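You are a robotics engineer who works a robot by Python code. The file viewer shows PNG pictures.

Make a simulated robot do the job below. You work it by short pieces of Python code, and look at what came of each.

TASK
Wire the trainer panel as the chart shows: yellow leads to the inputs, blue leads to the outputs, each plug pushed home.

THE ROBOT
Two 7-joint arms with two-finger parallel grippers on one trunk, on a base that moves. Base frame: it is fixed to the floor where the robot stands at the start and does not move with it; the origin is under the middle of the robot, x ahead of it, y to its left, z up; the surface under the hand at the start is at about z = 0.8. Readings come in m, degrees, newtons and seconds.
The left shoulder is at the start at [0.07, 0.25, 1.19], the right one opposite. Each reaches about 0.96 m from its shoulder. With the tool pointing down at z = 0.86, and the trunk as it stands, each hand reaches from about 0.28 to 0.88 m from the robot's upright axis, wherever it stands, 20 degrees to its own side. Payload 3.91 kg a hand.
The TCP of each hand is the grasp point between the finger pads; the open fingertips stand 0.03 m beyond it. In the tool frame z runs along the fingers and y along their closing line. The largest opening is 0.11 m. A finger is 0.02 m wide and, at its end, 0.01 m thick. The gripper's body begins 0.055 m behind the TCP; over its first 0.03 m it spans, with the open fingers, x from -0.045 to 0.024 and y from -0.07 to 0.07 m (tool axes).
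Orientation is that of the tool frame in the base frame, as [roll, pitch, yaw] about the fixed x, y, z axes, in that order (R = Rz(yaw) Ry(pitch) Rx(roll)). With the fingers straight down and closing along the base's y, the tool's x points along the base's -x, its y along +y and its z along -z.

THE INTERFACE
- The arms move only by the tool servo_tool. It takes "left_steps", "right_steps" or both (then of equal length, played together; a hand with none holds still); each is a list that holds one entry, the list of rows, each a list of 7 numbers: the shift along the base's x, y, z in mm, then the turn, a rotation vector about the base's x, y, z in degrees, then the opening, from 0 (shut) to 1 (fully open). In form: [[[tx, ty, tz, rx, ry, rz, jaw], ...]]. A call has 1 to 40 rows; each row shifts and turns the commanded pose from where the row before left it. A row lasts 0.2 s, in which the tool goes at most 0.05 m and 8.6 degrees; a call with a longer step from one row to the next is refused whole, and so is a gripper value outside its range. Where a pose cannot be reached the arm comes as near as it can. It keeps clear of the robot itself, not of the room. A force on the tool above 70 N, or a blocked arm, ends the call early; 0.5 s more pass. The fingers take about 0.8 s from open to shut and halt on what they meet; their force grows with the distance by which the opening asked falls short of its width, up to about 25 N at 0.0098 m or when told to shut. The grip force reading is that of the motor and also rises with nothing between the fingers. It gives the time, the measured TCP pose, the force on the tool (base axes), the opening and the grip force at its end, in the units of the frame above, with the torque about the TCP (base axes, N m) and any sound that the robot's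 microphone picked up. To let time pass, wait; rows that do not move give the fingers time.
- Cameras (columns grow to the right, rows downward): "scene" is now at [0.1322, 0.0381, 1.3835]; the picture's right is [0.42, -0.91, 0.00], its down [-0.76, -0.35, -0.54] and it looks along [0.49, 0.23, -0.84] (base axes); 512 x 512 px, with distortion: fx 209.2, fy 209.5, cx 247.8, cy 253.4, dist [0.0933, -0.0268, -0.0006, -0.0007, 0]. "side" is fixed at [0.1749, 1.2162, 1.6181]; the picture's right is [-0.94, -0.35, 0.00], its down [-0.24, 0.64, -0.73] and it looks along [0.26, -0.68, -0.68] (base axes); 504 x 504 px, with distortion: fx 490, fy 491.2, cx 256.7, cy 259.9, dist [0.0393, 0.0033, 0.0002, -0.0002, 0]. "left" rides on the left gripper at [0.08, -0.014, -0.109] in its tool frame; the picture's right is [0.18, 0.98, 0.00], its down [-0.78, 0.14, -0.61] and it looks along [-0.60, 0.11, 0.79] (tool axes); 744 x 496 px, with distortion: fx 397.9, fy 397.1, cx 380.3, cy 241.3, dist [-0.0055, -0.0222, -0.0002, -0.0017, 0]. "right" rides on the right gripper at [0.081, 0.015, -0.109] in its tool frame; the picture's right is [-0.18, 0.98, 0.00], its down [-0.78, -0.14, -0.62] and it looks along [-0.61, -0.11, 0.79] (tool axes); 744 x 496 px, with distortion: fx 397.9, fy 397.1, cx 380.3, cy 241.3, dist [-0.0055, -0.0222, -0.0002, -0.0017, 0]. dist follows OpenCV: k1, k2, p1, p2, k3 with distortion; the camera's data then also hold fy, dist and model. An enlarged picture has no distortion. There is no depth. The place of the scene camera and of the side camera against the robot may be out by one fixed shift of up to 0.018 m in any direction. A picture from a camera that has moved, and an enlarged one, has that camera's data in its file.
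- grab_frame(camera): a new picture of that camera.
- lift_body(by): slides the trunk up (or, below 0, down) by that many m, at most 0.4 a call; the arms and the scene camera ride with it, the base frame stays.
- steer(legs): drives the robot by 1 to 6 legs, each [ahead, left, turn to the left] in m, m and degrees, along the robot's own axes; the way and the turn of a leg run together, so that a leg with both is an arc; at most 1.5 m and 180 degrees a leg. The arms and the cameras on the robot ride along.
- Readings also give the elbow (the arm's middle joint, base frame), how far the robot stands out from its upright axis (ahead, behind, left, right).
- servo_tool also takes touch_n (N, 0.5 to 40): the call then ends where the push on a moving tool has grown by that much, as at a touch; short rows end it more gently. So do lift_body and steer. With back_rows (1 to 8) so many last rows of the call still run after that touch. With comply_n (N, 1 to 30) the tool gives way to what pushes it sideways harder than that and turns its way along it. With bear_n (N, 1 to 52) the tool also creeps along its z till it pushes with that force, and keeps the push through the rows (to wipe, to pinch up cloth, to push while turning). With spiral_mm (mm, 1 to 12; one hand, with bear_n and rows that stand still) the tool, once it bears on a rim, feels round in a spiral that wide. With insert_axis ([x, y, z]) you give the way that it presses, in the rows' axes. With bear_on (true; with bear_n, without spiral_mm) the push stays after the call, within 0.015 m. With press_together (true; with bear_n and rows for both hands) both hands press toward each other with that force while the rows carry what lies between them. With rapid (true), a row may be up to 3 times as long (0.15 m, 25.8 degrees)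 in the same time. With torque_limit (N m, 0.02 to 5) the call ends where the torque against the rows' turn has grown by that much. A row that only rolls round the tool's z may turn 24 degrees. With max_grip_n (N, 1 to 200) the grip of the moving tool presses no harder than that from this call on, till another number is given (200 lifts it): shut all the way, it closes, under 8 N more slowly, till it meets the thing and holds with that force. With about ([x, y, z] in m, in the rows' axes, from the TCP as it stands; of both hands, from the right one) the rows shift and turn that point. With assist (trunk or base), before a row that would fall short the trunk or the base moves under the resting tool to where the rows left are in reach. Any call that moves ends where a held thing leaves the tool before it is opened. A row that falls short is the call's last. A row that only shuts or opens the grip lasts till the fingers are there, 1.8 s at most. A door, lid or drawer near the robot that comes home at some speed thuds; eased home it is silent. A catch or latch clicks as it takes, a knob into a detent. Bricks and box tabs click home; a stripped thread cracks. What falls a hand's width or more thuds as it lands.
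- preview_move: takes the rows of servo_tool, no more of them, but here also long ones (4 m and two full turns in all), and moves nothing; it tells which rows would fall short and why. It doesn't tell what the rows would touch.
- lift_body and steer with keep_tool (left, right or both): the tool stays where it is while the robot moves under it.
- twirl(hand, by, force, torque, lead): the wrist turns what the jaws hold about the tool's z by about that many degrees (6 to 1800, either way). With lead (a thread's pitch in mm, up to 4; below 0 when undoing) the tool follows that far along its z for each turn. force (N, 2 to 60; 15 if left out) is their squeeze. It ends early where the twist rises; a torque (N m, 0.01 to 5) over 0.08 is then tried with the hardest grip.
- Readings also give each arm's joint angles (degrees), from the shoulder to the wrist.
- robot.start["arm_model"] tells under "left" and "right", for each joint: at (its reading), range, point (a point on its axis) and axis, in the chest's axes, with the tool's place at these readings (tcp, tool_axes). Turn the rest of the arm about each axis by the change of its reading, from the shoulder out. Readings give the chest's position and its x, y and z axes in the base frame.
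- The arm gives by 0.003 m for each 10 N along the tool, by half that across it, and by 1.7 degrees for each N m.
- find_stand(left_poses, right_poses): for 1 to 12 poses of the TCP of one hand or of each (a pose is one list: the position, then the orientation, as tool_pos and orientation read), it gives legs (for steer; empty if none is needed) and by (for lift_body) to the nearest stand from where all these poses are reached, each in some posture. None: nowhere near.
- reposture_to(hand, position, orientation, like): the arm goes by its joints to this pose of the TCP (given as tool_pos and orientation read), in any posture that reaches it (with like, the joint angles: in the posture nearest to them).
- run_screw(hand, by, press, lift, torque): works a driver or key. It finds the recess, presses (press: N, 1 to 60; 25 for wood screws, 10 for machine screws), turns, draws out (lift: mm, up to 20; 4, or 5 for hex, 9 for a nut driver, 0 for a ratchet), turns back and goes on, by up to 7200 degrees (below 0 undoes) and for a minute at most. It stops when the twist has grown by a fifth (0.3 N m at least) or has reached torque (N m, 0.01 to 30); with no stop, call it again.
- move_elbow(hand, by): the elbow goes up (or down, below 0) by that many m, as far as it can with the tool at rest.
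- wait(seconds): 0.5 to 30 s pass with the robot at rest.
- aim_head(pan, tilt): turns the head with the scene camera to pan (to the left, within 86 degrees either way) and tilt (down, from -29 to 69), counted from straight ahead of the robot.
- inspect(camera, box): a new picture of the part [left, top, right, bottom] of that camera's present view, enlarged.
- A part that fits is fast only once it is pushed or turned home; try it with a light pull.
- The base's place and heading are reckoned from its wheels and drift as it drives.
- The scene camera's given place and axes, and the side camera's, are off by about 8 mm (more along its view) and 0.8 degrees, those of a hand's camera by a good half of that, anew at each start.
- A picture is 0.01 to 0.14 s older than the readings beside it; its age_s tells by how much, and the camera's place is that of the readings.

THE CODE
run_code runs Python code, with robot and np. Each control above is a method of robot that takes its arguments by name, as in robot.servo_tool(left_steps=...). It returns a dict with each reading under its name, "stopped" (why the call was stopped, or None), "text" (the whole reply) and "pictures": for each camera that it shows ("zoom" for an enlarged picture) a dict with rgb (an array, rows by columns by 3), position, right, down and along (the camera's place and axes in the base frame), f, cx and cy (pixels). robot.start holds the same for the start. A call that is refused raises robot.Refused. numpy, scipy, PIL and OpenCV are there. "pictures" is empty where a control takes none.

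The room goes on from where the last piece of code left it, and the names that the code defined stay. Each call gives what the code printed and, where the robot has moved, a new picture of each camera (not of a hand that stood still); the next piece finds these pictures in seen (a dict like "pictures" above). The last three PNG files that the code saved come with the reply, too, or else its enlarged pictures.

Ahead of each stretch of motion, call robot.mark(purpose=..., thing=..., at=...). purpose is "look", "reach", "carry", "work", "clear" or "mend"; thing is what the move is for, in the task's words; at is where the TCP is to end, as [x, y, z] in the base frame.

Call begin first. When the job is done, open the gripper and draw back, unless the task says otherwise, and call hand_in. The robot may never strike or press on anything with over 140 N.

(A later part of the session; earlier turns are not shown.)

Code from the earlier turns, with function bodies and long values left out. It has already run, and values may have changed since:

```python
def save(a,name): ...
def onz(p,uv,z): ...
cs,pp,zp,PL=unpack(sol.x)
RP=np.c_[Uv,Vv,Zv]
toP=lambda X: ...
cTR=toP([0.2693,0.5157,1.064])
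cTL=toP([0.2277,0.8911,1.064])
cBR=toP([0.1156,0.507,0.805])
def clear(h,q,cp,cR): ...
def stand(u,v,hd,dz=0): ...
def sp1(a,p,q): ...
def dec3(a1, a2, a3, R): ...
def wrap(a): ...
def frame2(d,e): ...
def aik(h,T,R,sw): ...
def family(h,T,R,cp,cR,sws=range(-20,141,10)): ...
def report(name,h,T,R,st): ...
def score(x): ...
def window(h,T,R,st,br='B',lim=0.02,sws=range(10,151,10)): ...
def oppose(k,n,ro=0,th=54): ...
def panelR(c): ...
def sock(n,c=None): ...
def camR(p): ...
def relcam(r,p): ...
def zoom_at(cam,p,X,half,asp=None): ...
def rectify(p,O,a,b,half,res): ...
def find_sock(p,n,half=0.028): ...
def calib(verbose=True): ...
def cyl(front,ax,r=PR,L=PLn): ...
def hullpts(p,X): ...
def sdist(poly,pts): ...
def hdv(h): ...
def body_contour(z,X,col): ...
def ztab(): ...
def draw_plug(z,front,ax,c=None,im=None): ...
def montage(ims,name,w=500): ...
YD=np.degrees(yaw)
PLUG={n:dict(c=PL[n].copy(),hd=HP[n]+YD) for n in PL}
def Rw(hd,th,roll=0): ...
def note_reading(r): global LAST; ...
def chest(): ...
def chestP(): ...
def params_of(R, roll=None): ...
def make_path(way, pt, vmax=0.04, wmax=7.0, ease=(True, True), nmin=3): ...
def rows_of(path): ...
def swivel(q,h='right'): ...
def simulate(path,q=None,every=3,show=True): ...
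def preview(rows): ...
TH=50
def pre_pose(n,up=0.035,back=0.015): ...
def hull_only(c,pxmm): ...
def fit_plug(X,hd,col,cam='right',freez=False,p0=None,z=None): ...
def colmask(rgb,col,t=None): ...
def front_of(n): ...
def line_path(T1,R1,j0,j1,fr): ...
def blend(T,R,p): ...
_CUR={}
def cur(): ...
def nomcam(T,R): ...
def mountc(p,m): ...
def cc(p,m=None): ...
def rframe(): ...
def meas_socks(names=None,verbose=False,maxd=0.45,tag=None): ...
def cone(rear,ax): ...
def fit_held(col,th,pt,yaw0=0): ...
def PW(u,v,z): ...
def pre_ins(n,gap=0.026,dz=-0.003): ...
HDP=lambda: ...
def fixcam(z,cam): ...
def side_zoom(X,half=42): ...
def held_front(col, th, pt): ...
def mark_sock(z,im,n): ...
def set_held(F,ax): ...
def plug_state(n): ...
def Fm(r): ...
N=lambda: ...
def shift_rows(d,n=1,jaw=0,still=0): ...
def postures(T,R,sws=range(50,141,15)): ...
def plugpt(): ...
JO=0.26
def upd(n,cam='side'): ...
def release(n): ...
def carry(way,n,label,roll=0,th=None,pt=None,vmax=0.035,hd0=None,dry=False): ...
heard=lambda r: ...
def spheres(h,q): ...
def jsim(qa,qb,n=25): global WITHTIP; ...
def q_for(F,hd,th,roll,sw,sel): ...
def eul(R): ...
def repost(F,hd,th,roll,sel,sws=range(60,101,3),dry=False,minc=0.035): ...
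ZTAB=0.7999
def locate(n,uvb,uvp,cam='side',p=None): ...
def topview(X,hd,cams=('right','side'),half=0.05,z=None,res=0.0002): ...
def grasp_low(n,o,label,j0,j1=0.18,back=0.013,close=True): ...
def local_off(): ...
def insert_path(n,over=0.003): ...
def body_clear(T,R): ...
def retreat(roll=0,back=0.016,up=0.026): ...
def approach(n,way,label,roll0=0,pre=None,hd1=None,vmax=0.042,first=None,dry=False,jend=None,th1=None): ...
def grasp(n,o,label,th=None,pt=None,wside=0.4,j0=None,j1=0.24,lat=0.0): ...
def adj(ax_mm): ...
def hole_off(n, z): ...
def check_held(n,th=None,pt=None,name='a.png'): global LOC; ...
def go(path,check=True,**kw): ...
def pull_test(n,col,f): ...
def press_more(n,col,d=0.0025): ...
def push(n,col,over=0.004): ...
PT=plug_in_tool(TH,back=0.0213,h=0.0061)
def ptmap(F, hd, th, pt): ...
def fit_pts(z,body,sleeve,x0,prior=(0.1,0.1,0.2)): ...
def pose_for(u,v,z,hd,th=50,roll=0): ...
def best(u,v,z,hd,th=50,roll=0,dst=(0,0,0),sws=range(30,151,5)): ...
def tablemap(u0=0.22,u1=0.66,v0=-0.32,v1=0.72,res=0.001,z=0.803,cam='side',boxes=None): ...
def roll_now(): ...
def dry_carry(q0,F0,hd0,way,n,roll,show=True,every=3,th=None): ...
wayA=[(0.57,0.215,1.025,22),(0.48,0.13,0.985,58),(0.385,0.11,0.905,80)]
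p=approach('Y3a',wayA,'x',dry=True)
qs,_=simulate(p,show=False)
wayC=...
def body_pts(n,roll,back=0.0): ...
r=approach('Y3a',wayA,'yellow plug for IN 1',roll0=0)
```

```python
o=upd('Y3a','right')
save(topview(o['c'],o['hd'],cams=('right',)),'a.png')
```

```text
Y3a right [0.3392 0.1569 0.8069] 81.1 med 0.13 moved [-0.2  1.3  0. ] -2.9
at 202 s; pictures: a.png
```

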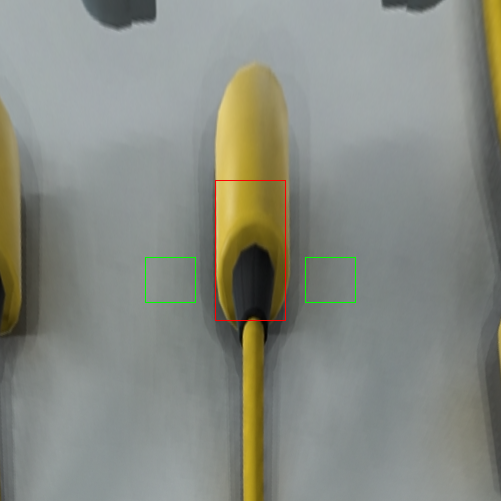

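```python
r=grasp('Y3a',o,'yellow plug for IN 1')
wayC=[(0.36,0.185,0.865,80),(0.485,0.28,0.945,66),(0.565,0.43,0.99,44,15),(0.598,0.585,0.935,24,32)]
p=carry(wayC,'IN1','yellow plug to IN 1',roll=42,dry=True)
```

```text
rows 7 t 204.4 stop None err [-0.1  0.3  1. ] 0.36 F [ 0.6 -0.9 -0.4] w 0.0122 24.8 q [  66  107 -114  131  115  -28  -82] sw55 {'chart': 332, 'panel': 269, 'hpanel': 263, 'table': 43, 'me': 250} []
in tool [0.2268 0.075  0.0305]
front up 0.55 score 51
0 [0.336 0.138 0.83 ] [  65  106 -114  131  114  -28  -81] sw55 e0.000 {'chart': 330, 'panel': 267, 'hpanel': 260, 'table': 42, 'me': 250}
3 [0.359 0.156 0.895] [  67  109 -103  137  111  -36  -68] sw65 e0.000 {'chart': 308, 'panel': 240, 'hpanel': 228, 'table': 106, 'me': 247}
6 [0.431 0.208 0.946] [ 69  99 -90 138 100 -38 -36] sw77 e0.000 {'chart': 249, 'panel': 183, 'hpanel': 154, 'table': 158, 'me': 241}
9 [0.492 0.283 0.983] [ 73  84 -84 137  81 -44   3] sw87 e0.000 {'chart': 174, 'panel': 144, 'hpanel': 99, 'table': 194, 'me': 248}
12 [0.537 0.371 1.01 ] [ 77  66 -81 131  73 -51  34] sw93 e0.000 {'chart': 124, 'panel': 113, 'hpanel': 61, 'table': 224, 'me': 234}
15 [0.558 0.471 0.999] [ 74  50 -80 125  59 -54  62] sw97 e0.000 {'chart': 69, 'panel': 93, 'hpanel': 49, 'table': 213, 'me': 207}
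18 [0.573 0.563 0.953] [ 65  35 -79 117  40 -55  86] sw104 e0.000 {'chart': 70, 'panel': 85, 'hpanel': 50, 'table': 159, 'me': 174}
21 [0.586 0.627 0.893] [ 54  22 -77 108  16 -62 107] sw115 e0.000 {'chart': 61, 'panel': 108, 'hpanel': 76, 'table': 91, 'me': 134}
23 [0.589 0.639 0.876] [ 51  19 -76 105   9 -64 112] sw119 e0.000 {'chart': 65, 'panel': 120, 'hpanel': 78, 'table': 71, 'me': 122}
{'chart': 60, 'panel': 82, 'hpanel': 48, 'table': 42, 'me': 122, 'err': 0} 24
at 204 s; pictures: scene, right, side, 655_zoom.png
```

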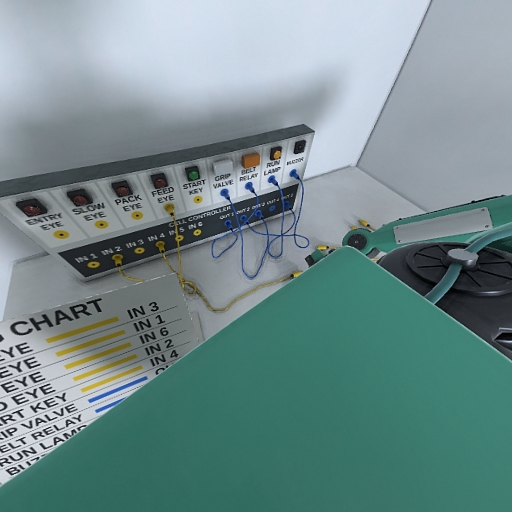

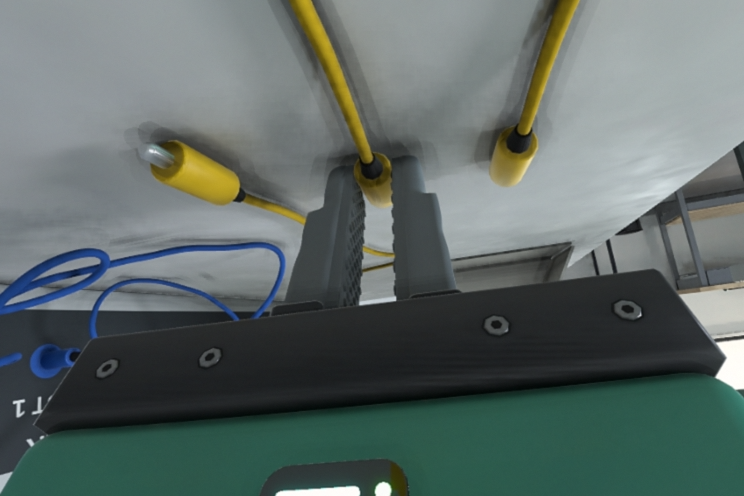

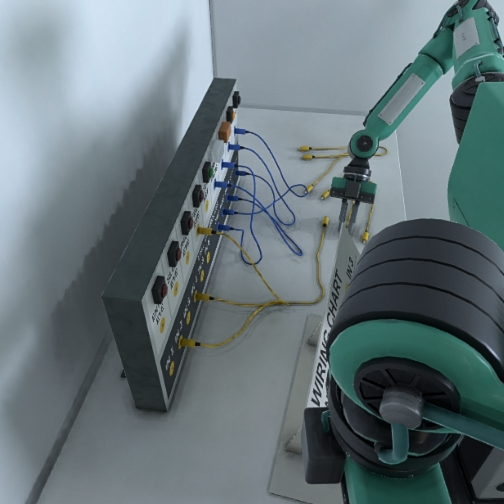

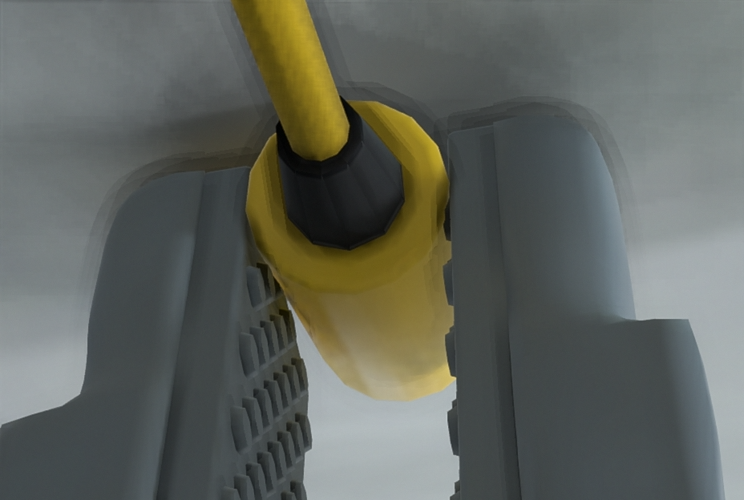

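```python
r=carry(wayC,'IN1','yellow plug to IN 1',roll=42)
check_held('IN1')
```

```text
{'chart': 60, 'panel': 82, 'hpanel': 48, 'table': 42, 'me': 122, 'err': 0} 24
rows 23 t 209.9 stop None err [0.9 0.7 1.4] 0.49 F [-0.6  0.4  0.2] w 0.0122 25.6 q [ 51  19 -77 106   9 -64 112] sw118 {'chart': 61, 'panel': 122, 'hpanel': 81, 'table': 75, 'me': 123} []
sockets []
front up 0.50 (at grasp 0.55) score 89
plug (array([-25.4037,   1.7966,  -1.1424]), array([1.    , 0.0006, 0.0032]))
hole [ 0.    0.15 -0.4 ] 0.85 0.33
at 210 s; pictures: scene, right, side, a.png
```

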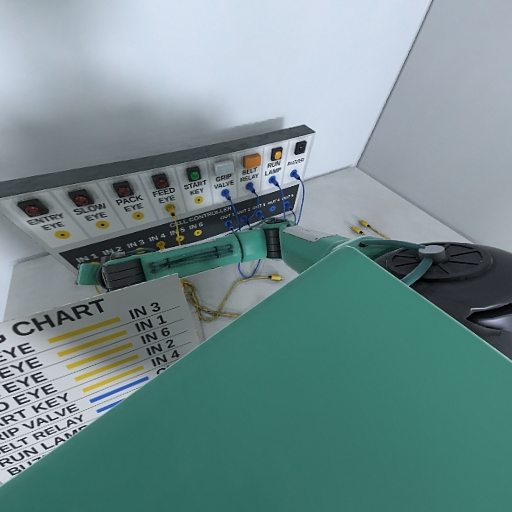

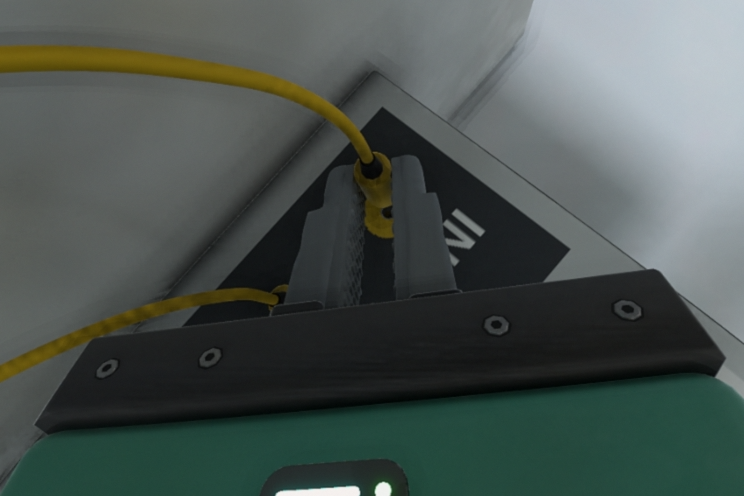

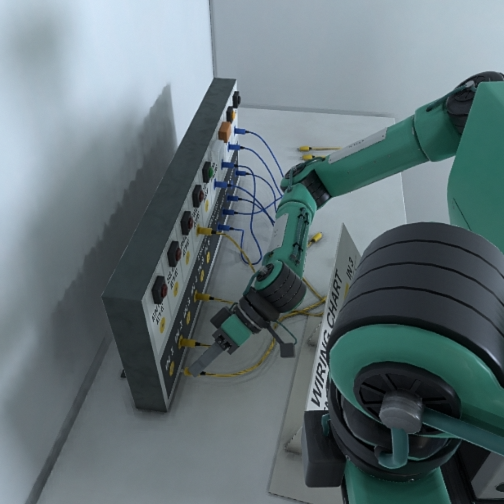

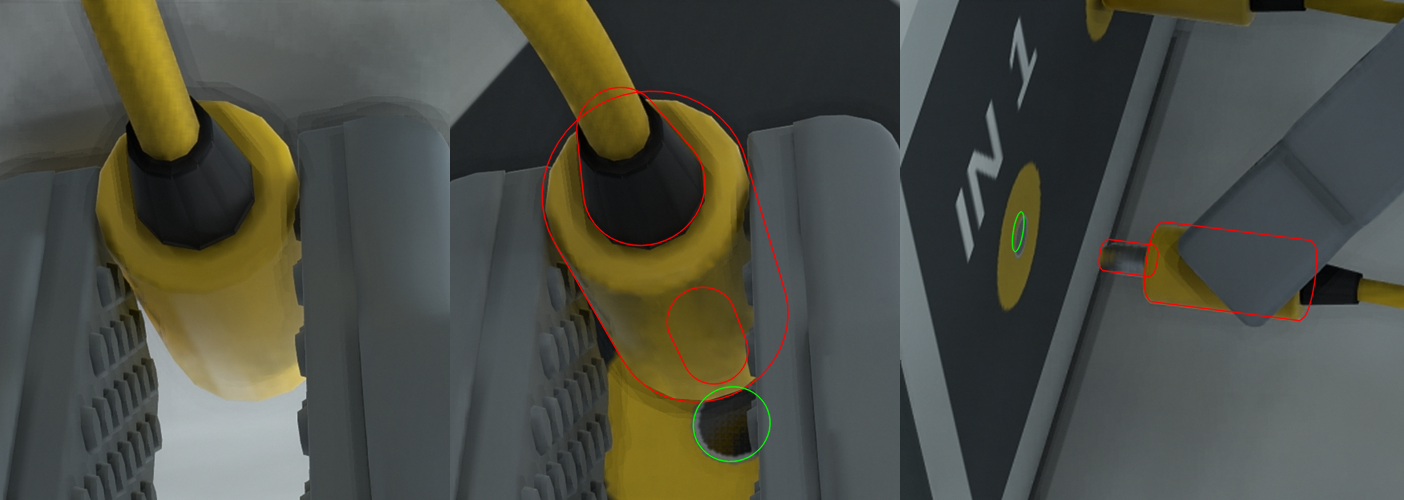

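```python
ok=push('IN1','yellow')
print(ok)
if ok: release('IN1')
m=tablemap();save(m,'a.png')
```

```text
rows 12 t 212.7 stop None err [-5.1 -0.9 -0.3] 0.65 F [-9.2  0.6  1.3] w 0.0122 24.6 q [ 53  20 -76 102  12 -60 111] sw117 {'chart': 82, 'panel': 98, 'hpanel': 56, 'table': 75, 'me': 126} ['heard: snap']
pushed [-1.3  0.7 -0.6] [-9.2  0.6  1.3]
pull 5.7 mm [ 1.   2.2 -0.1] [-1.4  0.8 -0.7] []
pull more [2.2 1.5 0.2] [-1.3  0.7 -0.7] []
True
open 0.0283 215.4 []
at 215 s; pictures: scene, right, side, a.png
```

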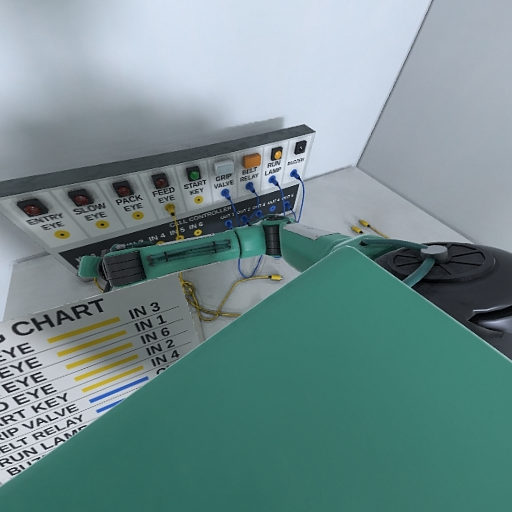

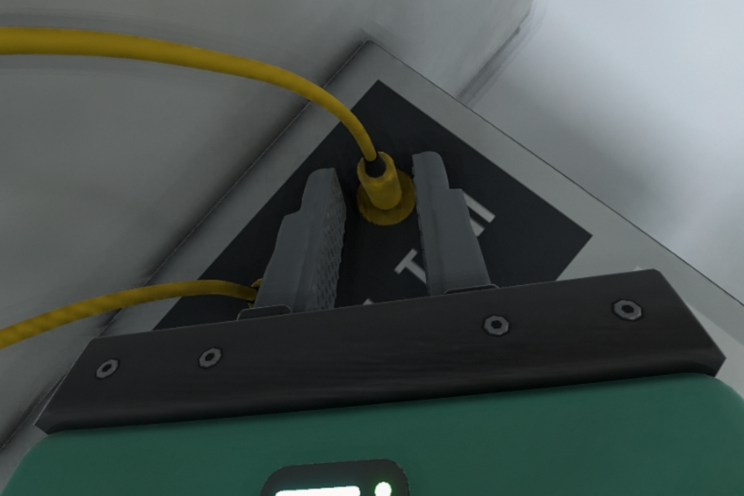

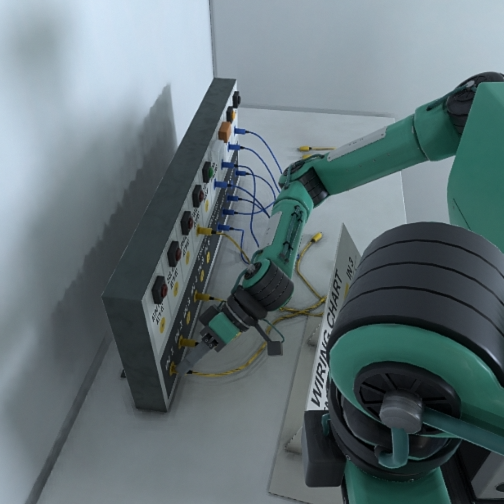

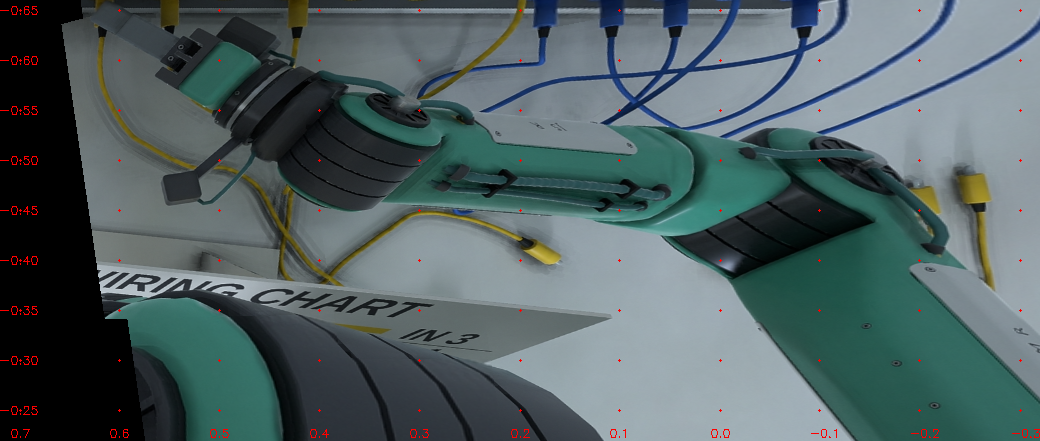

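```python
z=robot.inspect(camera='scene',box=[170,255,290,345])['pictures']['zoom'];save(z['rgb'],'a.png')
z2=robot.inspect(camera='side',box=[260,220,350,340])['pictures']['zoom'];save(z2['rgb'],'b.png')
```

```text
at 215 s; pictures: a.png, b.png
```

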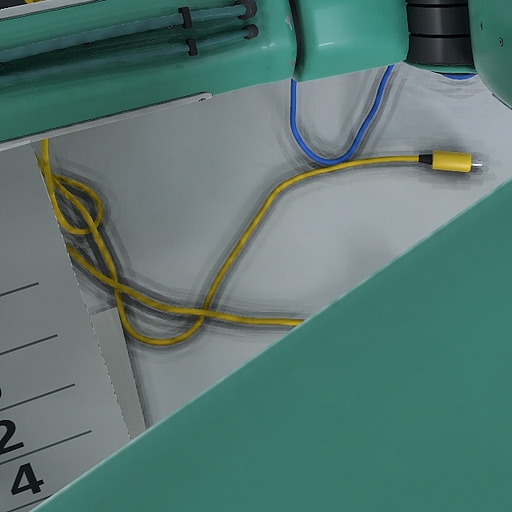

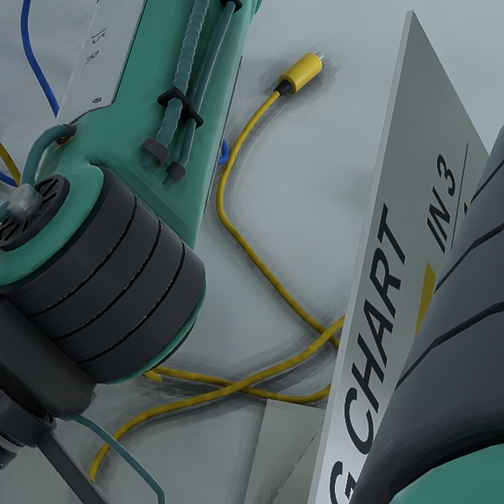

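```python
print(cs.keys())
pts=[(452,161),(476,165),(420,158),(280,185),(205,315),(300,323),(160,343),(118,287),(70,248),(90,230),(330,163)]
for zz in (z,):
    X=onz(zz,pts,ZTAB+0.004)
    print(np.array([toP(x) for x in X]).round(3))
p2=fixcam(z2,'side');print(np.array([toP(x) for x in onz(p2,[(301,72),(321,53),(277,94),(220,205),(335,342),(342,320),(238,387)],ZTAB+0.004)]).round(3))
locate('Y2b',(301,72),(321,53),p=p2);o=upd('Y2b','side')
```

```text
dict_keys(['scene', 'side', 'left', 'right'])
[[0.43  0.198 0.804]
 [0.419 0.184 0.804]
 [0.443 0.219 0.804]
 [0.468 0.323 0.804]
 [0.399 0.409 0.804]
 [0.366 0.354 0.804]
 [0.394 0.443 0.804]
 [0.444 0.455 0.804]
 [0.487 0.477 0.804]
 [0.494 0.46  0.804]
 [0.469 0.282 0.804]]
[[0.408 0.18  0.804]
 [0.397 0.16  0.804]
 [0.421 0.203 0.804]
 [0.447 0.303 0.804]
 [0.378 0.398 0.804]
 [0.375 0.381 0.804]
 [0.426 0.436 0.804]]
Y2b side [0.4089 0.1854 0.8069] -120.8 med 0.15 moved [ 0.8  1.8 -0. ] -1.6
at 215 s; pictures: 681_zoom.png
```

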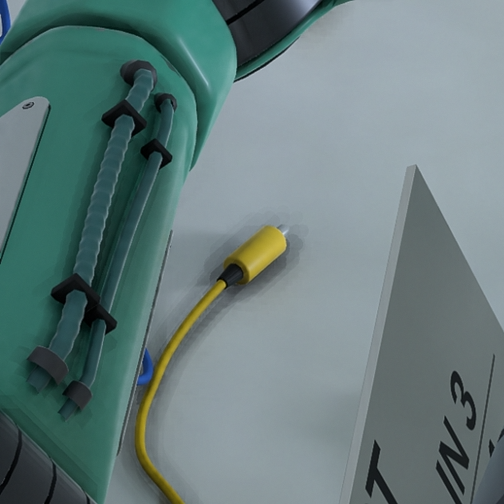

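```python
PLUG['Y2b']=dict(c=o['c'],hd=o['hd'])
def best(u,v,z,hd,th=50,roll=0,dst=(0,0,0),sws=range(30,151,5),mc=0.0):
    T,R=pose_for(u,v,z,hd,th,roll);cp,cR=chest();st=chestP();d=np.array(dst,float)
    cp=cp+RP@d;st=(st[0]+d,st[1]);res={'+':[], '-':[]}
    for sw in sws:
        for q in aik('right',cR.T@(T-cp),cR.T@R,sw):
            c=clear('right',q,*st);m=min(c['chart'],c['panel'],c['me'])
            if m>mc: res['+' if q[5]<0 else '-'].append((sw,q.round(0).astype(int).tolist(),int(m*1000)))
    s=''
    for k,v in res.items():
        if v: s+=' %s sw%d..%d mid %s |'%(k,v[0][0],v[-1][0],v[len(v)//2][1:])
    return s or 'none'
for c in [(0.30,0.267),(0.31,0.285)]:
  for hd in (-110,-122,-135,-150,-165):
    a=np.radians(hd);print(c,hd,best(c[0]+0.014*np.cos(a),c[1]+0.014*np.sin(a),0.807,hd,mc=-0.05))
print('Y2b',best(0.402,0.173,0.807,-121))
```

```text
(0.3, 0.267) -110  + sw50..95 mid ([83, 32, -126, 133, 86, -95, -135], 5) | - sw50..95 mid ([83, 32, -126, 133, -94, 95, 45], 5) |
(0.3, 0.267) -122  + sw50..95 mid ([83, 36, -124, 131, 91, -92, -131], 28) | - sw50..95 mid ([83, 36, -124, 131, -89, 92, 49], 28) |
(0.3, 0.267) -135  + sw50..100 mid ([83, 41, -122, 129, 95, -89, -127], 56) | - sw50..100 mid ([83, 41, -122, 129, -85, 89, 53], 56) |
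(0.3, 0.267) -150  + sw50..105 mid ([76, 49, -114, 128, 96, -89, -121], 90) | - sw50..105 mid ([76, 49, -114, 128, -84, 89, 59], 90) |
(0.3, 0.267) -165  + sw55..110 mid ([67, 56, -102, 127, 97, -89, -115], 124) | - sw55..110 mid ([67, 56, -102, 127, -83, 89, 65], 125) |
(0.31, 0.285) -110  + sw45..95 mid ([87, 27, -129, 130, 90, -90, -136], -4) | - sw45..95 mid ([87, 27, -129, 130, -90, 90, 44], -4) |
(0.31, 0.285) -122  + sw45..100 mid ([83, 33, -123, 128, 93, -92, -132], 21) | - sw45..100 mid ([83, 33, -123, 128, -87, 92, 48], 21) |
(0.31, 0.285) -135  + sw50..100 mid ([83, 38, -122, 127, 97, -88, -127], 50) | - sw50..100 mid ([83, 38, -122, 127, -83, 88, 53], 50) |
(0.31, 0.285) -150  + sw50..105 mid ([77, 46, -114, 125, 98, -89, -121], 83) | - sw50..105 mid ([77, 46, -114, 125, -82, 89, 59], 83) |
(0.31, 0.285) -165  + sw50..110 mid ([76, 52, -111, 125, 101, -84, -115], 115) | - sw50..110 mid ([76, 52, -111, 125, -79, 84, 65], 115) |
Y2b  + sw50..90 mid ([88, 50, -124, 120, 86, -97, -156], 104) | - sw50..90 mid ([88, 50, -124, 120, -94, 97, 24], 104) |
at 215 s; pictures: none, as the robot has not moved
```

```python
PLUG['Y3b']=dict(c=PW(0.303,0.272,0.8069),hd=-124+YD)
wayA=[(0.598,0.585,0.945,24,32),(0.565,0.43,1.0,50,12),(0.49,0.295,0.975,90),(0.41,0.245,0.945,145),(0.345,0.255,0.905,195)]
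p=approach('Y3b',wayA,'x',roll0=42,pre=PW(0.312,0.272,0.862),hd1=220,dry=True)
```

```text
0 [0.612 0.638 0.876] [ 52  19 -76 102  11 -61 112] sw117 e0.000 {'chart': 84, 'panel': 99, 'hpanel': 56, 'table': 71, 'me': 124}
3 [0.58  0.595 0.928] [ 56  27 -76 114  21 -64 105] sw113 e0.000 {'chart': 47, 'panel': 108, 'hpanel': 68, 'table': 124, 'me': 150}
6 [0.572 0.555 0.969] [ 67  37 -79 119  44 -55  83] sw103 e0.000 {'chart': 64, 'panel': 84, 'hpanel': 49, 'table': 176, 'me': 179}
9 [0.556 0.456 1.013] [ 78  52 -82 126  65 -54  54] sw95 e0.000 {'chart': 84, 'panel': 99, 'hpanel': 47, 'table': 228, 'me': 212}
12 [0.537 0.36  1.02 ] [ 80  68 -83 130  84 -50  16] sw92 e0.000 {'chart': 137, 'panel': 107, 'hpanel': 52, 'table': 233, 'me': 237}
15 [0.505 0.289 1.006] [ 78  81 -83 130 103 -51 -25] sw89 e0.000 {'chart': 189, 'panel': 108, 'hpanel': 70, 'table': 218, 'me': 252}
18 [0.481 0.249 0.993] [ 76  84 -83 125 118 -60 -58] sw87 e0.000 {'chart': 235, 'panel': 88, 'hpanel': 75, 'table': 205, 'me': 254}
21 [0.461 0.228 0.983] [ 75  82 -83 121 123 -73 -79] sw87 e0.000 {'chart': 251, 'panel': 64, 'hpanel': 77, 'table': 194, 'me': 253}
24 [0.442 0.224 0.972] [ 75  78 -84 119 123 -84 -93] sw87 e0.000 {'chart': 235, 'panel': 47, 'hpanel': 66, 'table': 183, 'me': 249}
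27 [0.421 0.236 0.958] [  74   71  -85  120  120  -93 -103] sw88 e0.000 {'chart': 197, 'panel': 43, 'hpanel': 63, 'table': 170, 'me': 241}
30 [0.397 0.252 0.942] [  74   64  -87  123  115  -99 -111] sw89 e0.000 {'chart': 157, 'panel': 59, 'hpanel': 81, 'table': 154, 'me': 231}
33 [0.367 0.27  0.92 ] [  72   56  -91  127  108 -104 -118] sw90 e0.000 {'chart': 113, 'panel': 97, 'hpanel': 119, 'table': 131, 'me': 195}
36 [0.34  0.291 0.889] [  70   48  -95  129  100 -106 -123] sw92 e0.000 {'chart': 55, 'panel': 125, 'hpanel': 163, 'table': 100, 'me': 158}
37 [0.337 0.293 0.885] [  69   47  -95  129   99 -107 -123] sw92 e0.000 {'chart': 50, 'panel': 122, 'hpanel': 168, 'table': 97, 'me': 155}
{'chart': 47, 'panel': 42, 'hpanel': 45, 'table': 71, 'me': 124, 'err': 0} 38
at 215 s; pictures: none, as the robot has not moved
```

```python
wayA=[(0.60,0.585,0.945,27,30),(0.565,0.43,1.0,52,12),(0.48,0.295,0.975,90),(0.39,0.24,0.945,145),(0.332,0.25,0.905,195)]
kw=dict(roll0=42,pre=PW(0.310,0.266,0.862),hd1=219,first=(retreat(42,0.012,0.028),3,TH,41,JO))
p=approach('Y3b',wayA,'x',dry=True,**kw);qs,w=simulate(p,show=False)
assert w['chart']>45 and w['panel']>45
r=approach('Y3b',wayA,'other plug of the IN 1 lead',**kw)
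```

```text
0 [0.612 0.638 0.876] [ 52  19 -76 102  11 -61 112] sw117 e0.000 {'chart': 84, 'panel': 99, 'hpanel': 56, 'table': 71, 'me': 124}
3 [0.588 0.594 0.927] [ 59  29 -77 113  26 -60 100] sw110 e0.000 {'chart': 63, 'panel': 93, 'hpanel': 57, 'table': 127, 'me': 155}
6 [0.574 0.548 0.973] [ 70  38 -81 118  48 -54  77] sw101 e0.000 {'chart': 68, 'panel': 76, 'hpanel': 44, 'table': 183, 'me': 183}
9 [0.555 0.44  1.017] [ 80  55 -83 126  70 -52  46] sw94 e0.000 {'chart': 105, 'panel': 97, 'hpanel': 44, 'table': 231, 'me': 217}
12 [0.53  0.344 1.018] [ 81  71 -84 130  89 -50   5] sw91 e0.000 {'chart': 146, 'panel': 106, 'hpanel': 55, 'table': 231, 'me': 241}
15 [0.49  0.276 1.003] [ 78  83 -84 130 107 -52 -35] sw88 e0.000 {'chart': 199, 'panel': 112, 'hpanel': 81, 'table': 214, 'me': 254}
18 [0.462 0.24  0.99 ] [ 77  86 -85 126 120 -63 -64] sw86 e0.000 {'chart': 241, 'panel': 94, 'hpanel': 89, 'table': 202, 'me': 255}
21 [0.438 0.22  0.98 ] [ 76  84 -85 123 124 -75 -83] sw86 e0.000 {'chart': 246, 'panel': 76, 'hpanel': 93, 'table': 191, 'me': 254}
24 [0.416 0.221 0.968] [ 76  79 -86 123 122 -85 -96] sw86 e0.000 {'chart': 221, 'panel': 64, 'hpanel': 82, 'table': 179, 'me': 250}
27 [0.396 0.236 0.954] [  75   72  -87  124  118  -93 -105] sw87 e0.000 {'chart': 182, 'panel': 63, 'hpanel': 82, 'table': 166, 'me': 242}
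30 [0.374 0.252 0.937] [  74   64  -90  126  113  -99 -113] sw88 e0.000 {'chart': 143, 'panel': 83, 'hpanel': 103, 'table': 149, 'me': 216}
33 [0.349 0.272 0.909] [  72   55  -93  129  105 -104 -120] sw90 e0.000 {'chart': 96, 'panel': 120, 'hpanel': 141, 'table': 120, 'me': 174}
36 [0.336 0.287 0.885] [  70   48  -97  130   99 -106 -123] sw91 e0.000 {'chart': 55, 'panel': 126, 'hpanel': 168, 'table': 97, 'me': 155}
{'chart': 55, 'panel': 61, 'hpanel': 40, 'table': 71, 'me': 124, 'err': 0} 37
{'chart': 55, 'panel': 61, 'hpanel': 40, 'table': 71, 'me': 124, 'err': 0} 37
rows 36 t 222.9 stop None err [-0.8 -1.2  0.5] 0.3 F [ 0.6 -0.2  0.4] w 0.0283 0.1 q [  73   48 -100  130  100 -103 -123] sw89 {'chart': 56, 'panel': 123, 'hpanel': 171, 'table': 97, 'me': 152} []
at 223 s; pictures: scene, right, side
```

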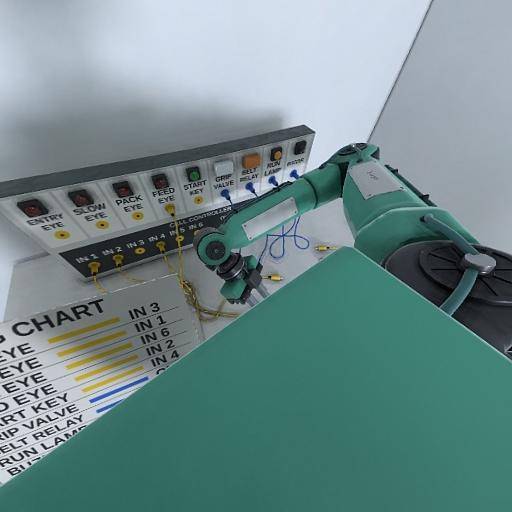

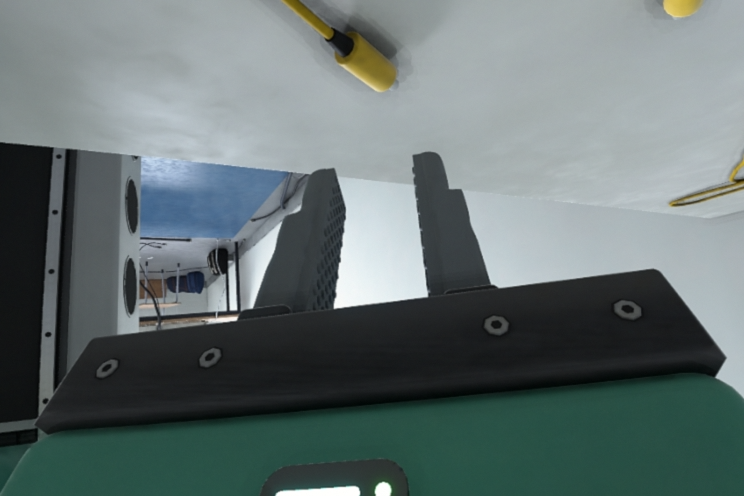

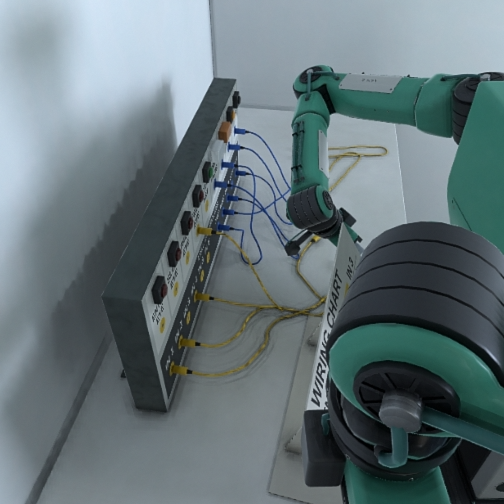

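```python
pic=cc(rframe())
locate('Y3b',(368,63),(386,82),p=pic);print(toP(PLUG['Y3b']['c']),PLUG['Y3b']['hd']-YD)
o=upd('Y3b','right');PLUG['Y3b']=dict(c=o['c'],hd=o['hd']);o=upd('Y3b','right')
save(topview(o['c'],o['hd'],cams=('right',)),'a.png')
c=toP(o['c'])
for hd in (250,245,240,235,230,225):
    a=np.radians(hd);T,R=pose_for(c[0]+0.014*np.cos(a),c[1]+0.014*np.sin(a),0.807,hd)
    qs,w=simulate(line_path(T,R,JO,JO,[0.2,0.5,0.8,1.0]),show=False);print(hd,w,qs[-1].round(0))
print(cTL,cTR,cBR)
```

```text
[0.3176 0.2703 0.8069] -121.03415377311651
Y3b right [0.3168 0.2709 0.8069] -115.3 med 0.35 moved [-0.8  0.6  0. ] 5.8
Y3b right [0.3168 0.2709 0.8069] -115.3 med 0.32 moved [-0. -0.  0.] -0.1
250 {'chart': 10, 'panel': 95, 'hpanel': 169, 'table': 42, 'me': 140, 'err': 0} [  70.   38. -109.  130.   82. -109. -140.]
245 {'chart': 19, 'panel': 99, 'hpanel': 169, 'table': 42, 'me': 146, 'err': 0} [  69.   39. -108.  129.   84. -108. -137.]
240 {'chart': 30, 'panel': 103, 'hpanel': 169, 'table': 42, 'me': 152, 'err': 0} [  69.   41. -107.  129.   85. -106. -135.]
235 {'chart': 41, 'panel': 108, 'hpanel': 169, 'table': 42, 'me': 155, 'err': 0} [  69.   42. -106.  128.   87. -105. -133.]
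230 {'chart': 52, 'panel': 113, 'hpanel': 169, 'table': 42, 'me': 155, 'err': 0} [  69.   44. -105.  127.   89. -104. -131.]
225 {'chart': 56, 'panel': 119, 'hpanel': 169, 'table': 42, 'me': 155, 'err': 0} [  68.   45. -104.  126.   90. -102. -129.]
[0.4069 0.8248 1.064 ] [0.37   0.4489 1.064 ] [0.2178 0.4722 0.805 ]
at 223 s; pictures: a.png
```

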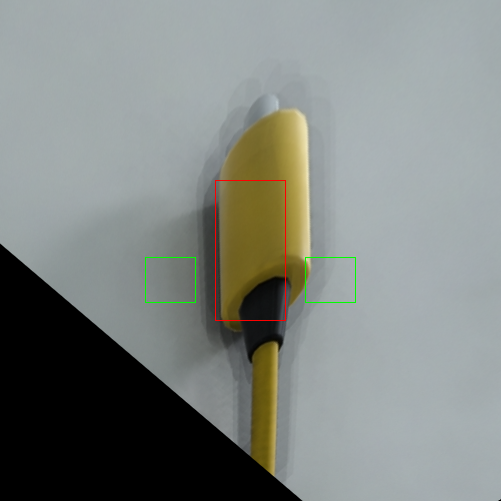

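```python
def skew(o,hd):
    g=o['c']-0.009*hdv(o['hd']);return dict(c=g+0.009*hdv(hd+YD),hd=hd+YD)
o2=skew(o,236);PLUG['Y3b']=dict(o2)
r=grasp('Y3b',o2,'other plug of the IN 1 lead')
wayC=[(0.322,0.255,0.865,222),(0.385,0.245,0.935,165),(0.475,0.29,0.985,100),(0.555,0.41,1.02,55,15),(0.59,0.52,1.01,24,36)]
p=carry(wayC,'SLOW','yellow plug to SLOW EYE',roll=50,hd0=236,dry=True)
```

```text
rows 7 t 224.8 stop None err [0.8 0.9 0.7] 0.28 F [-0.   0.4  0.5] w 0.0126 25.2 q [  73   41 -110  129   88 -102 -133] sw85 {'chart': 35, 'panel': 99, 'hpanel': 208, 'table': 45, 'me': 153} []
in tool [-0.6301 -0.23    0.3817]
front up 1.30 score 72
0 [0.327 0.288 0.83 ] [  72   41 -110  128   88 -102 -133] sw85 e0.000 {'chart': 37, 'panel': 99, 'hpanel': 205, 'table': 42, 'me': 157}
3 [0.347 0.277 0.889] [  78   49 -104  129  100 -103 -128] sw85 e0.000 {'chart': 63, 'panel': 121, 'hpanel': 161, 'table': 101, 'me': 162}
6 [0.375 0.262 0.923] [  81   57 -100  126  110 -100 -121] sw85 e0.000 {'chart': 123, 'panel': 89, 'hpanel': 110, 'table': 135, 'me': 205}
9 [0.401 0.247 0.945] [  83   65  -97  122  116  -96 -113] sw85 e0.000 {'chart': 163, 'panel': 55, 'hpanel': 77, 'table': 157, 'me': 233}
12 [0.423 0.233 0.964] [  84   72  -96  120  122  -90 -104] sw85 e0.000 {'chart': 201, 'panel': 44, 'hpanel': 60, 'table': 176, 'me': 243}
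15 [0.444 0.231 0.981] [ 85  78 -94 120 125 -82 -92] sw86 e0.000 {'chart': 230, 'panel': 51, 'hpanel': 64, 'table': 192, 'me': 249}
18 [0.464 0.241 0.996] [ 86  82 -93 122 124 -71 -75] sw86 e0.000 {'chart': 241, 'panel': 70, 'hpanel': 77, 'table': 207, 'me': 253}
21 [0.484 0.263 1.011] [ 88  83 -93 126 118 -59 -53] sw87 e0.000 {'chart': 221, 'panel': 97, 'hpanel': 75, 'table': 223, 'me': 254}
24 [0.513 0.31  1.031] [ 91  77 -93 128 106 -51 -19] sw89 e0.000 {'chart': 176, 'panel': 108, 'hpanel': 60, 'table': 243, 'me': 248}
27 [0.539 0.373 1.042] [ 93  67 -94 128  93 -46  17] sw88 e0.000 {'chart': 140, 'panel': 108, 'hpanel': 47, 'table': 256, 'me': 236}
30 [0.554 0.438 1.038] [ 91  57 -94 127  74 -43  56] sw87 e0.000 {'chart': 96, 'panel': 103, 'hpanel': 48, 'table': 251, 'me': 221}
33 [0.567 0.499 1.028] [ 84  48 -90 126  50 -45  94] sw91 e0.000 {'chart': 42, 'panel': 101, 'hpanel': 54, 'table': 228, 'me': 205}
36 [0.584 0.547 1.006] [ 73  38 -84 123  27 -57 121] sw98 e0.000 {'chart': 43, 'panel': 87, 'hpanel': 55, 'table': 195, 'me': 184}
38 [0.589 0.559 0.998] [ 70  35 -83 121  21 -60 127] sw101 e0.000 {'chart': 47, 'panel': 85, 'hpanel': 55, 'table': 185, 'me': 177}
{'chart': 37, 'panel': 44, 'hpanel': 47, 'table': 42, 'me': 155, 'err': 0} 39
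at 225 s; pictures: scene, right, side, 698_zoom.png
```

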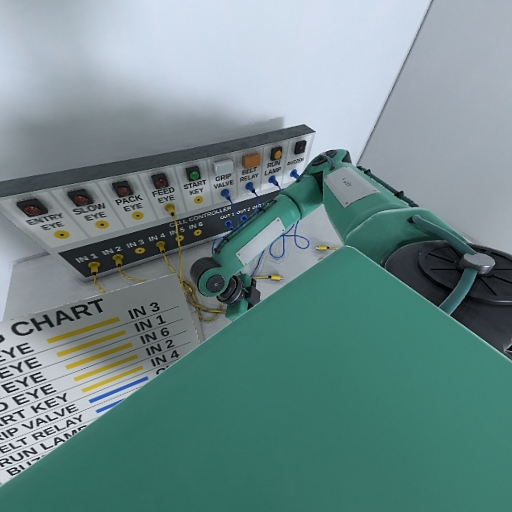

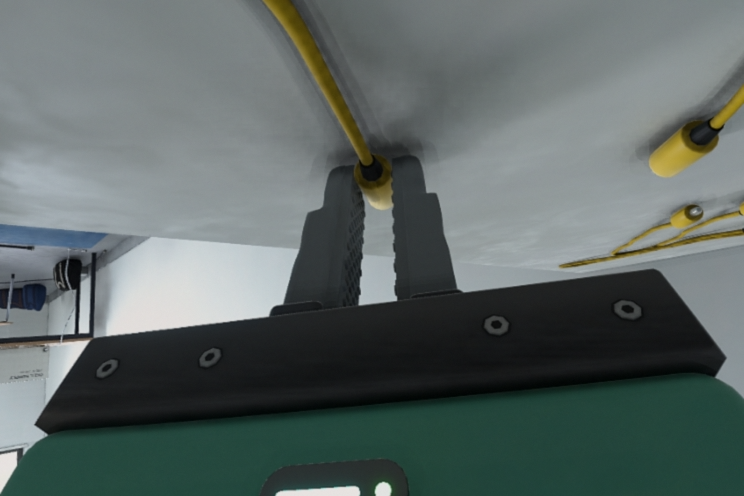

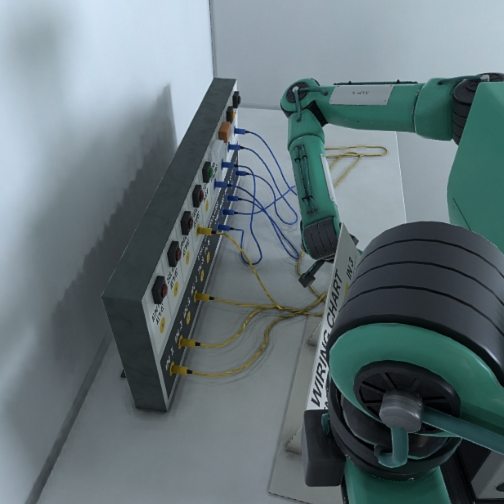

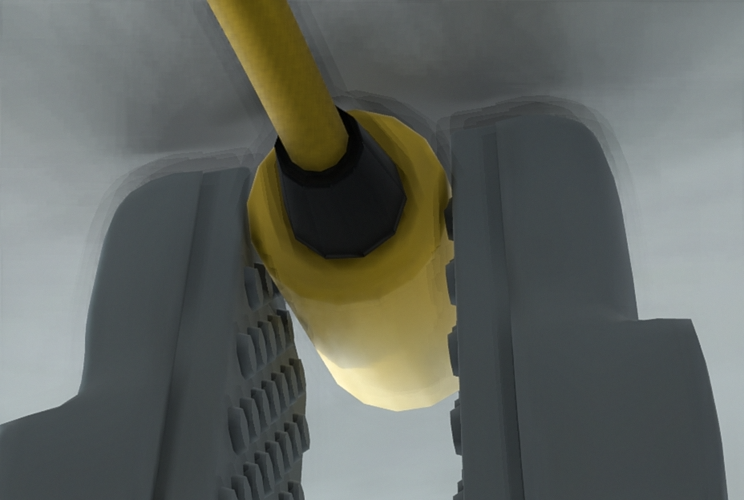

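```python
def slack(path,n):
    A=sock(n)-N()*0.040;return np.array([np.linalg.norm(T+R@PT-R@Rw(0,TH,0).T@N()*0.040-A) for T,R,j in path]).round(3)
wayC=[(0.328,0.268,0.86,222),(0.372,0.30,0.92,175),(0.452,0.345,0.975,115),(0.555,0.43,1.02,58,15),(0.595,0.525,1.01,27,34)]
p=carry(wayC,'SLOW','yellow plug to SLOW EYE',roll=50,hd0=236,dry=True);print(slack(p,'IN1'))
```

```text
0 [0.327 0.288 0.83 ] [  72   41 -110  128   88 -102 -133] sw85 e0.000 {'chart': 37, 'panel': 99, 'hpanel': 205, 'table': 42, 'me': 157}
3 [0.353 0.29  0.884] [  77   46 -104  127  100 -102 -127] sw85 e0.000 {'chart': 59, 'panel': 112, 'hpanel': 154, 'table': 96, 'me': 169}
6 [0.379 0.293 0.917] [  80   52  -99  124  110  -99 -118] sw86 e0.000 {'chart': 101, 'panel': 85, 'hpanel': 106, 'table': 128, 'me': 207}
9 [0.4   0.296 0.938] [  81   58  -96  121  117  -92 -108] sw86 e0.000 {'chart': 125, 'panel': 56, 'hpanel': 81, 'table': 150, 'me': 221}
12 [0.421 0.299 0.959] [ 82  63 -94 121 121 -85 -96] sw86 e0.000 {'chart': 147, 'panel': 44, 'hpanel': 64, 'table': 171, 'me': 230}
15 [0.442 0.303 0.978] [ 83  69 -93 122 123 -76 -83] sw87 e0.000 {'chart': 171, 'panel': 51, 'hpanel': 66, 'table': 190, 'me': 238}
18 [0.463 0.313 0.996] [ 85  72 -92 124 121 -65 -65] sw87 e0.000 {'chart': 178, 'panel': 71, 'hpanel': 78, 'table': 208, 'me': 243}
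21 [0.489 0.333 1.016] [ 88  72 -92 126 114 -56 -41] sw88 e0.000 {'chart': 160, 'panel': 90, 'hpanel': 67, 'table': 228, 'me': 243}
24 [0.519 0.361 1.034] [ 92  69 -93 126 105 -50 -12] sw88 e0.000 {'chart': 143, 'panel': 99, 'hpanel': 51, 'table': 247, 'me': 238}
27 [0.543 0.4   1.042] [ 94  63 -95 126  92 -45  21] sw87 e0.000 {'chart': 131, 'panel': 102, 'hpanel': 42, 'table': 256, 'me': 229}
30 [0.561 0.458 1.037] [ 92  54 -95 125  74 -42  58] sw87 e0.000 {'chart': 87, 'panel': 95, 'hpanel': 41, 'table': 249, 'me': 215}
33 [0.575 0.511 1.026] [ 84  46 -91 124  50 -45  94] sw90 e0.000 {'chart': 49, 'panel': 93, 'hpanel': 46, 'table': 226, 'me': 201}
36 [0.586 0.549 1.005] [ 73  38 -85 122  27 -56 121] sw98 e0.000 {'chart': 45, 'panel': 85, 'hpanel': 52, 'table': 195, 'me': 183}
38 [0.589 0.559 0.998] [ 70  35 -84 121  21 -60 127] sw100 e0.000 {'chart': 47, 'panel': 84, 'hpanel': 55, 'table': 185, 'me': 177}
{'chart': 37, 'panel': 44, 'hpanel': 41, 'table': 42, 'me': 157, 'err': 0} 39
[0.457 0.452 0.444 0.436 0.43  0.425 0.421 0.418 0.415 0.413 0.41  0.408 0.406 0.404 0.402 0.4   0.397 0.394 0.39  0.385 0.379 0.372 0.364 0.356
 0.346 0.336 0.324 0.31  0.292 0.273 0.253 0.234 0.217 0.202 0.186 0.171 0.158 0.15  0.147]
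at 225 s; pictures: none, as the robot has not moved
```

```python
r=carry(wayC,'SLOW','yellow plug to SLOW EYE',roll=50,hd0=236)
check_held('SLOW')
```

```text
{'chart': 37, 'panel': 44, 'hpanel': 41, 'table': 42, 'me': 157, 'err': 0} 39
rows 38 t 232.8 stop None err [ 0.4  1.6 -1. ] 0.2 F [-0.4 -0.3 -0.9] w 0.0129 25.3 q [ 69  35 -82 122  20 -61 126] sw102 {'chart': 45, 'panel': 86, 'hpanel': 58, 'table': 185, 'me': 176} []
sockets [('IN3', [-1.2, 1.0]), ('ENTRY', [-2.2, 1.3])]
local [ 0.   -1.52  0.9 ]
front up 1.05 (at grasp 1.30) score 118
plug (array([-25.7049,   2.623 ,  -1.8275]), array([1.    , 0.0014, 0.0039]))
hole [ 0.   -1.9   0.55] 0.58 0.54
at 233 s; pictures: scene, right, side, a.png
```

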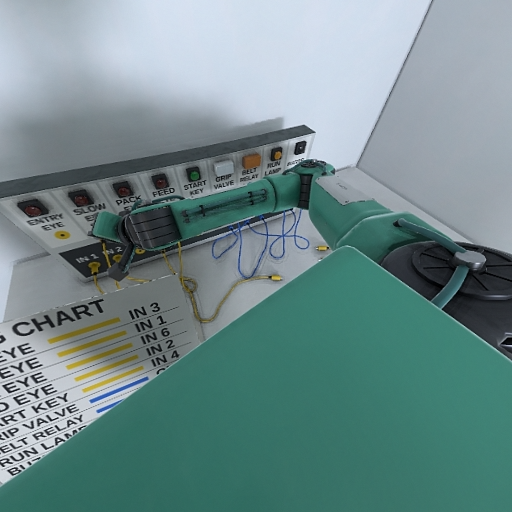

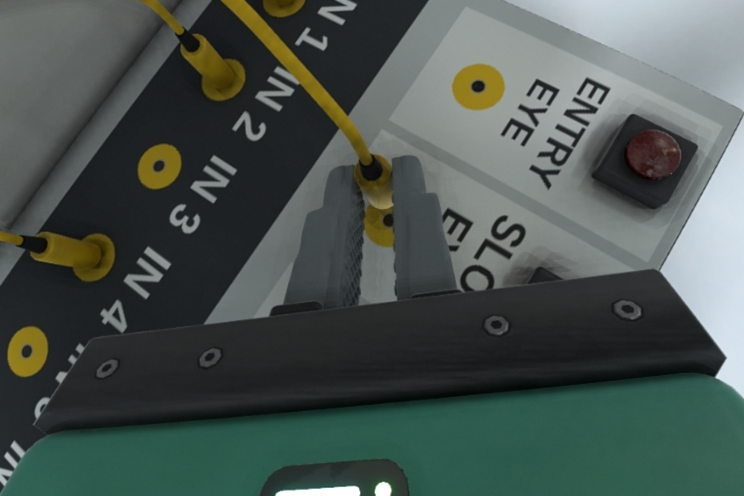

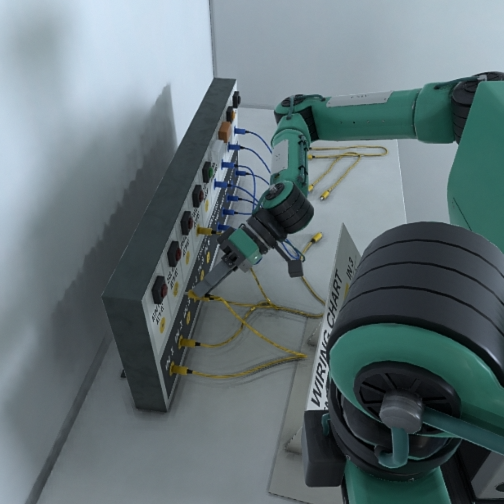

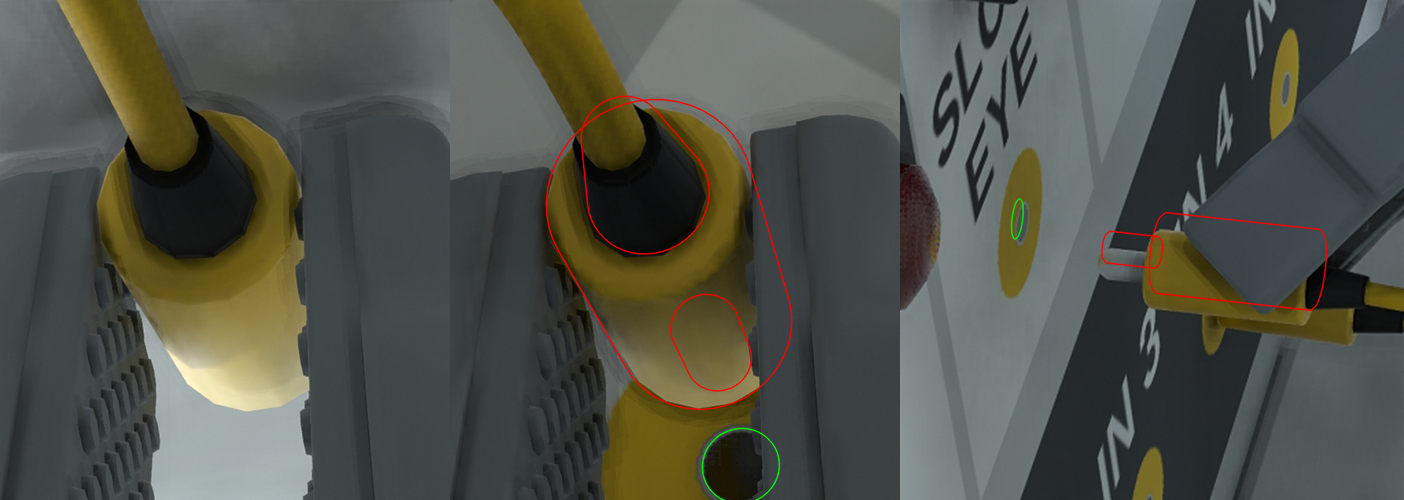

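```python
ok=push('SLOW','yellow')
print(ok)
if ok: release('SLOW')
m=tablemap();save(m,'a.png')
```

```text
rows 12 t 235.8 stop None err [-4.6 -1.4 -0.8] 0.95 F [-12.   -2.6  -0.5] w 0.0127 23.9 q [ 71  36 -82 118  25 -56 124] sw100 {'chart': 67, 'panel': 86, 'hpanel': 31, 'table': 190, 'me': 179} ['heard: snap']
pushed [-1.1 -1.6 -0.3] [-12.   -2.6  -0.5]
pull 6.6 mm [ 0.5  1.3 -0.4] [-1.1 -1.8 -0.3] []
pull more [2.3 1.4 0. ] [-1.1 -1.7 -0.3] []
True
open 0.0287 238.4 []
at 238 s; pictures: scene, right, side, a.png
```

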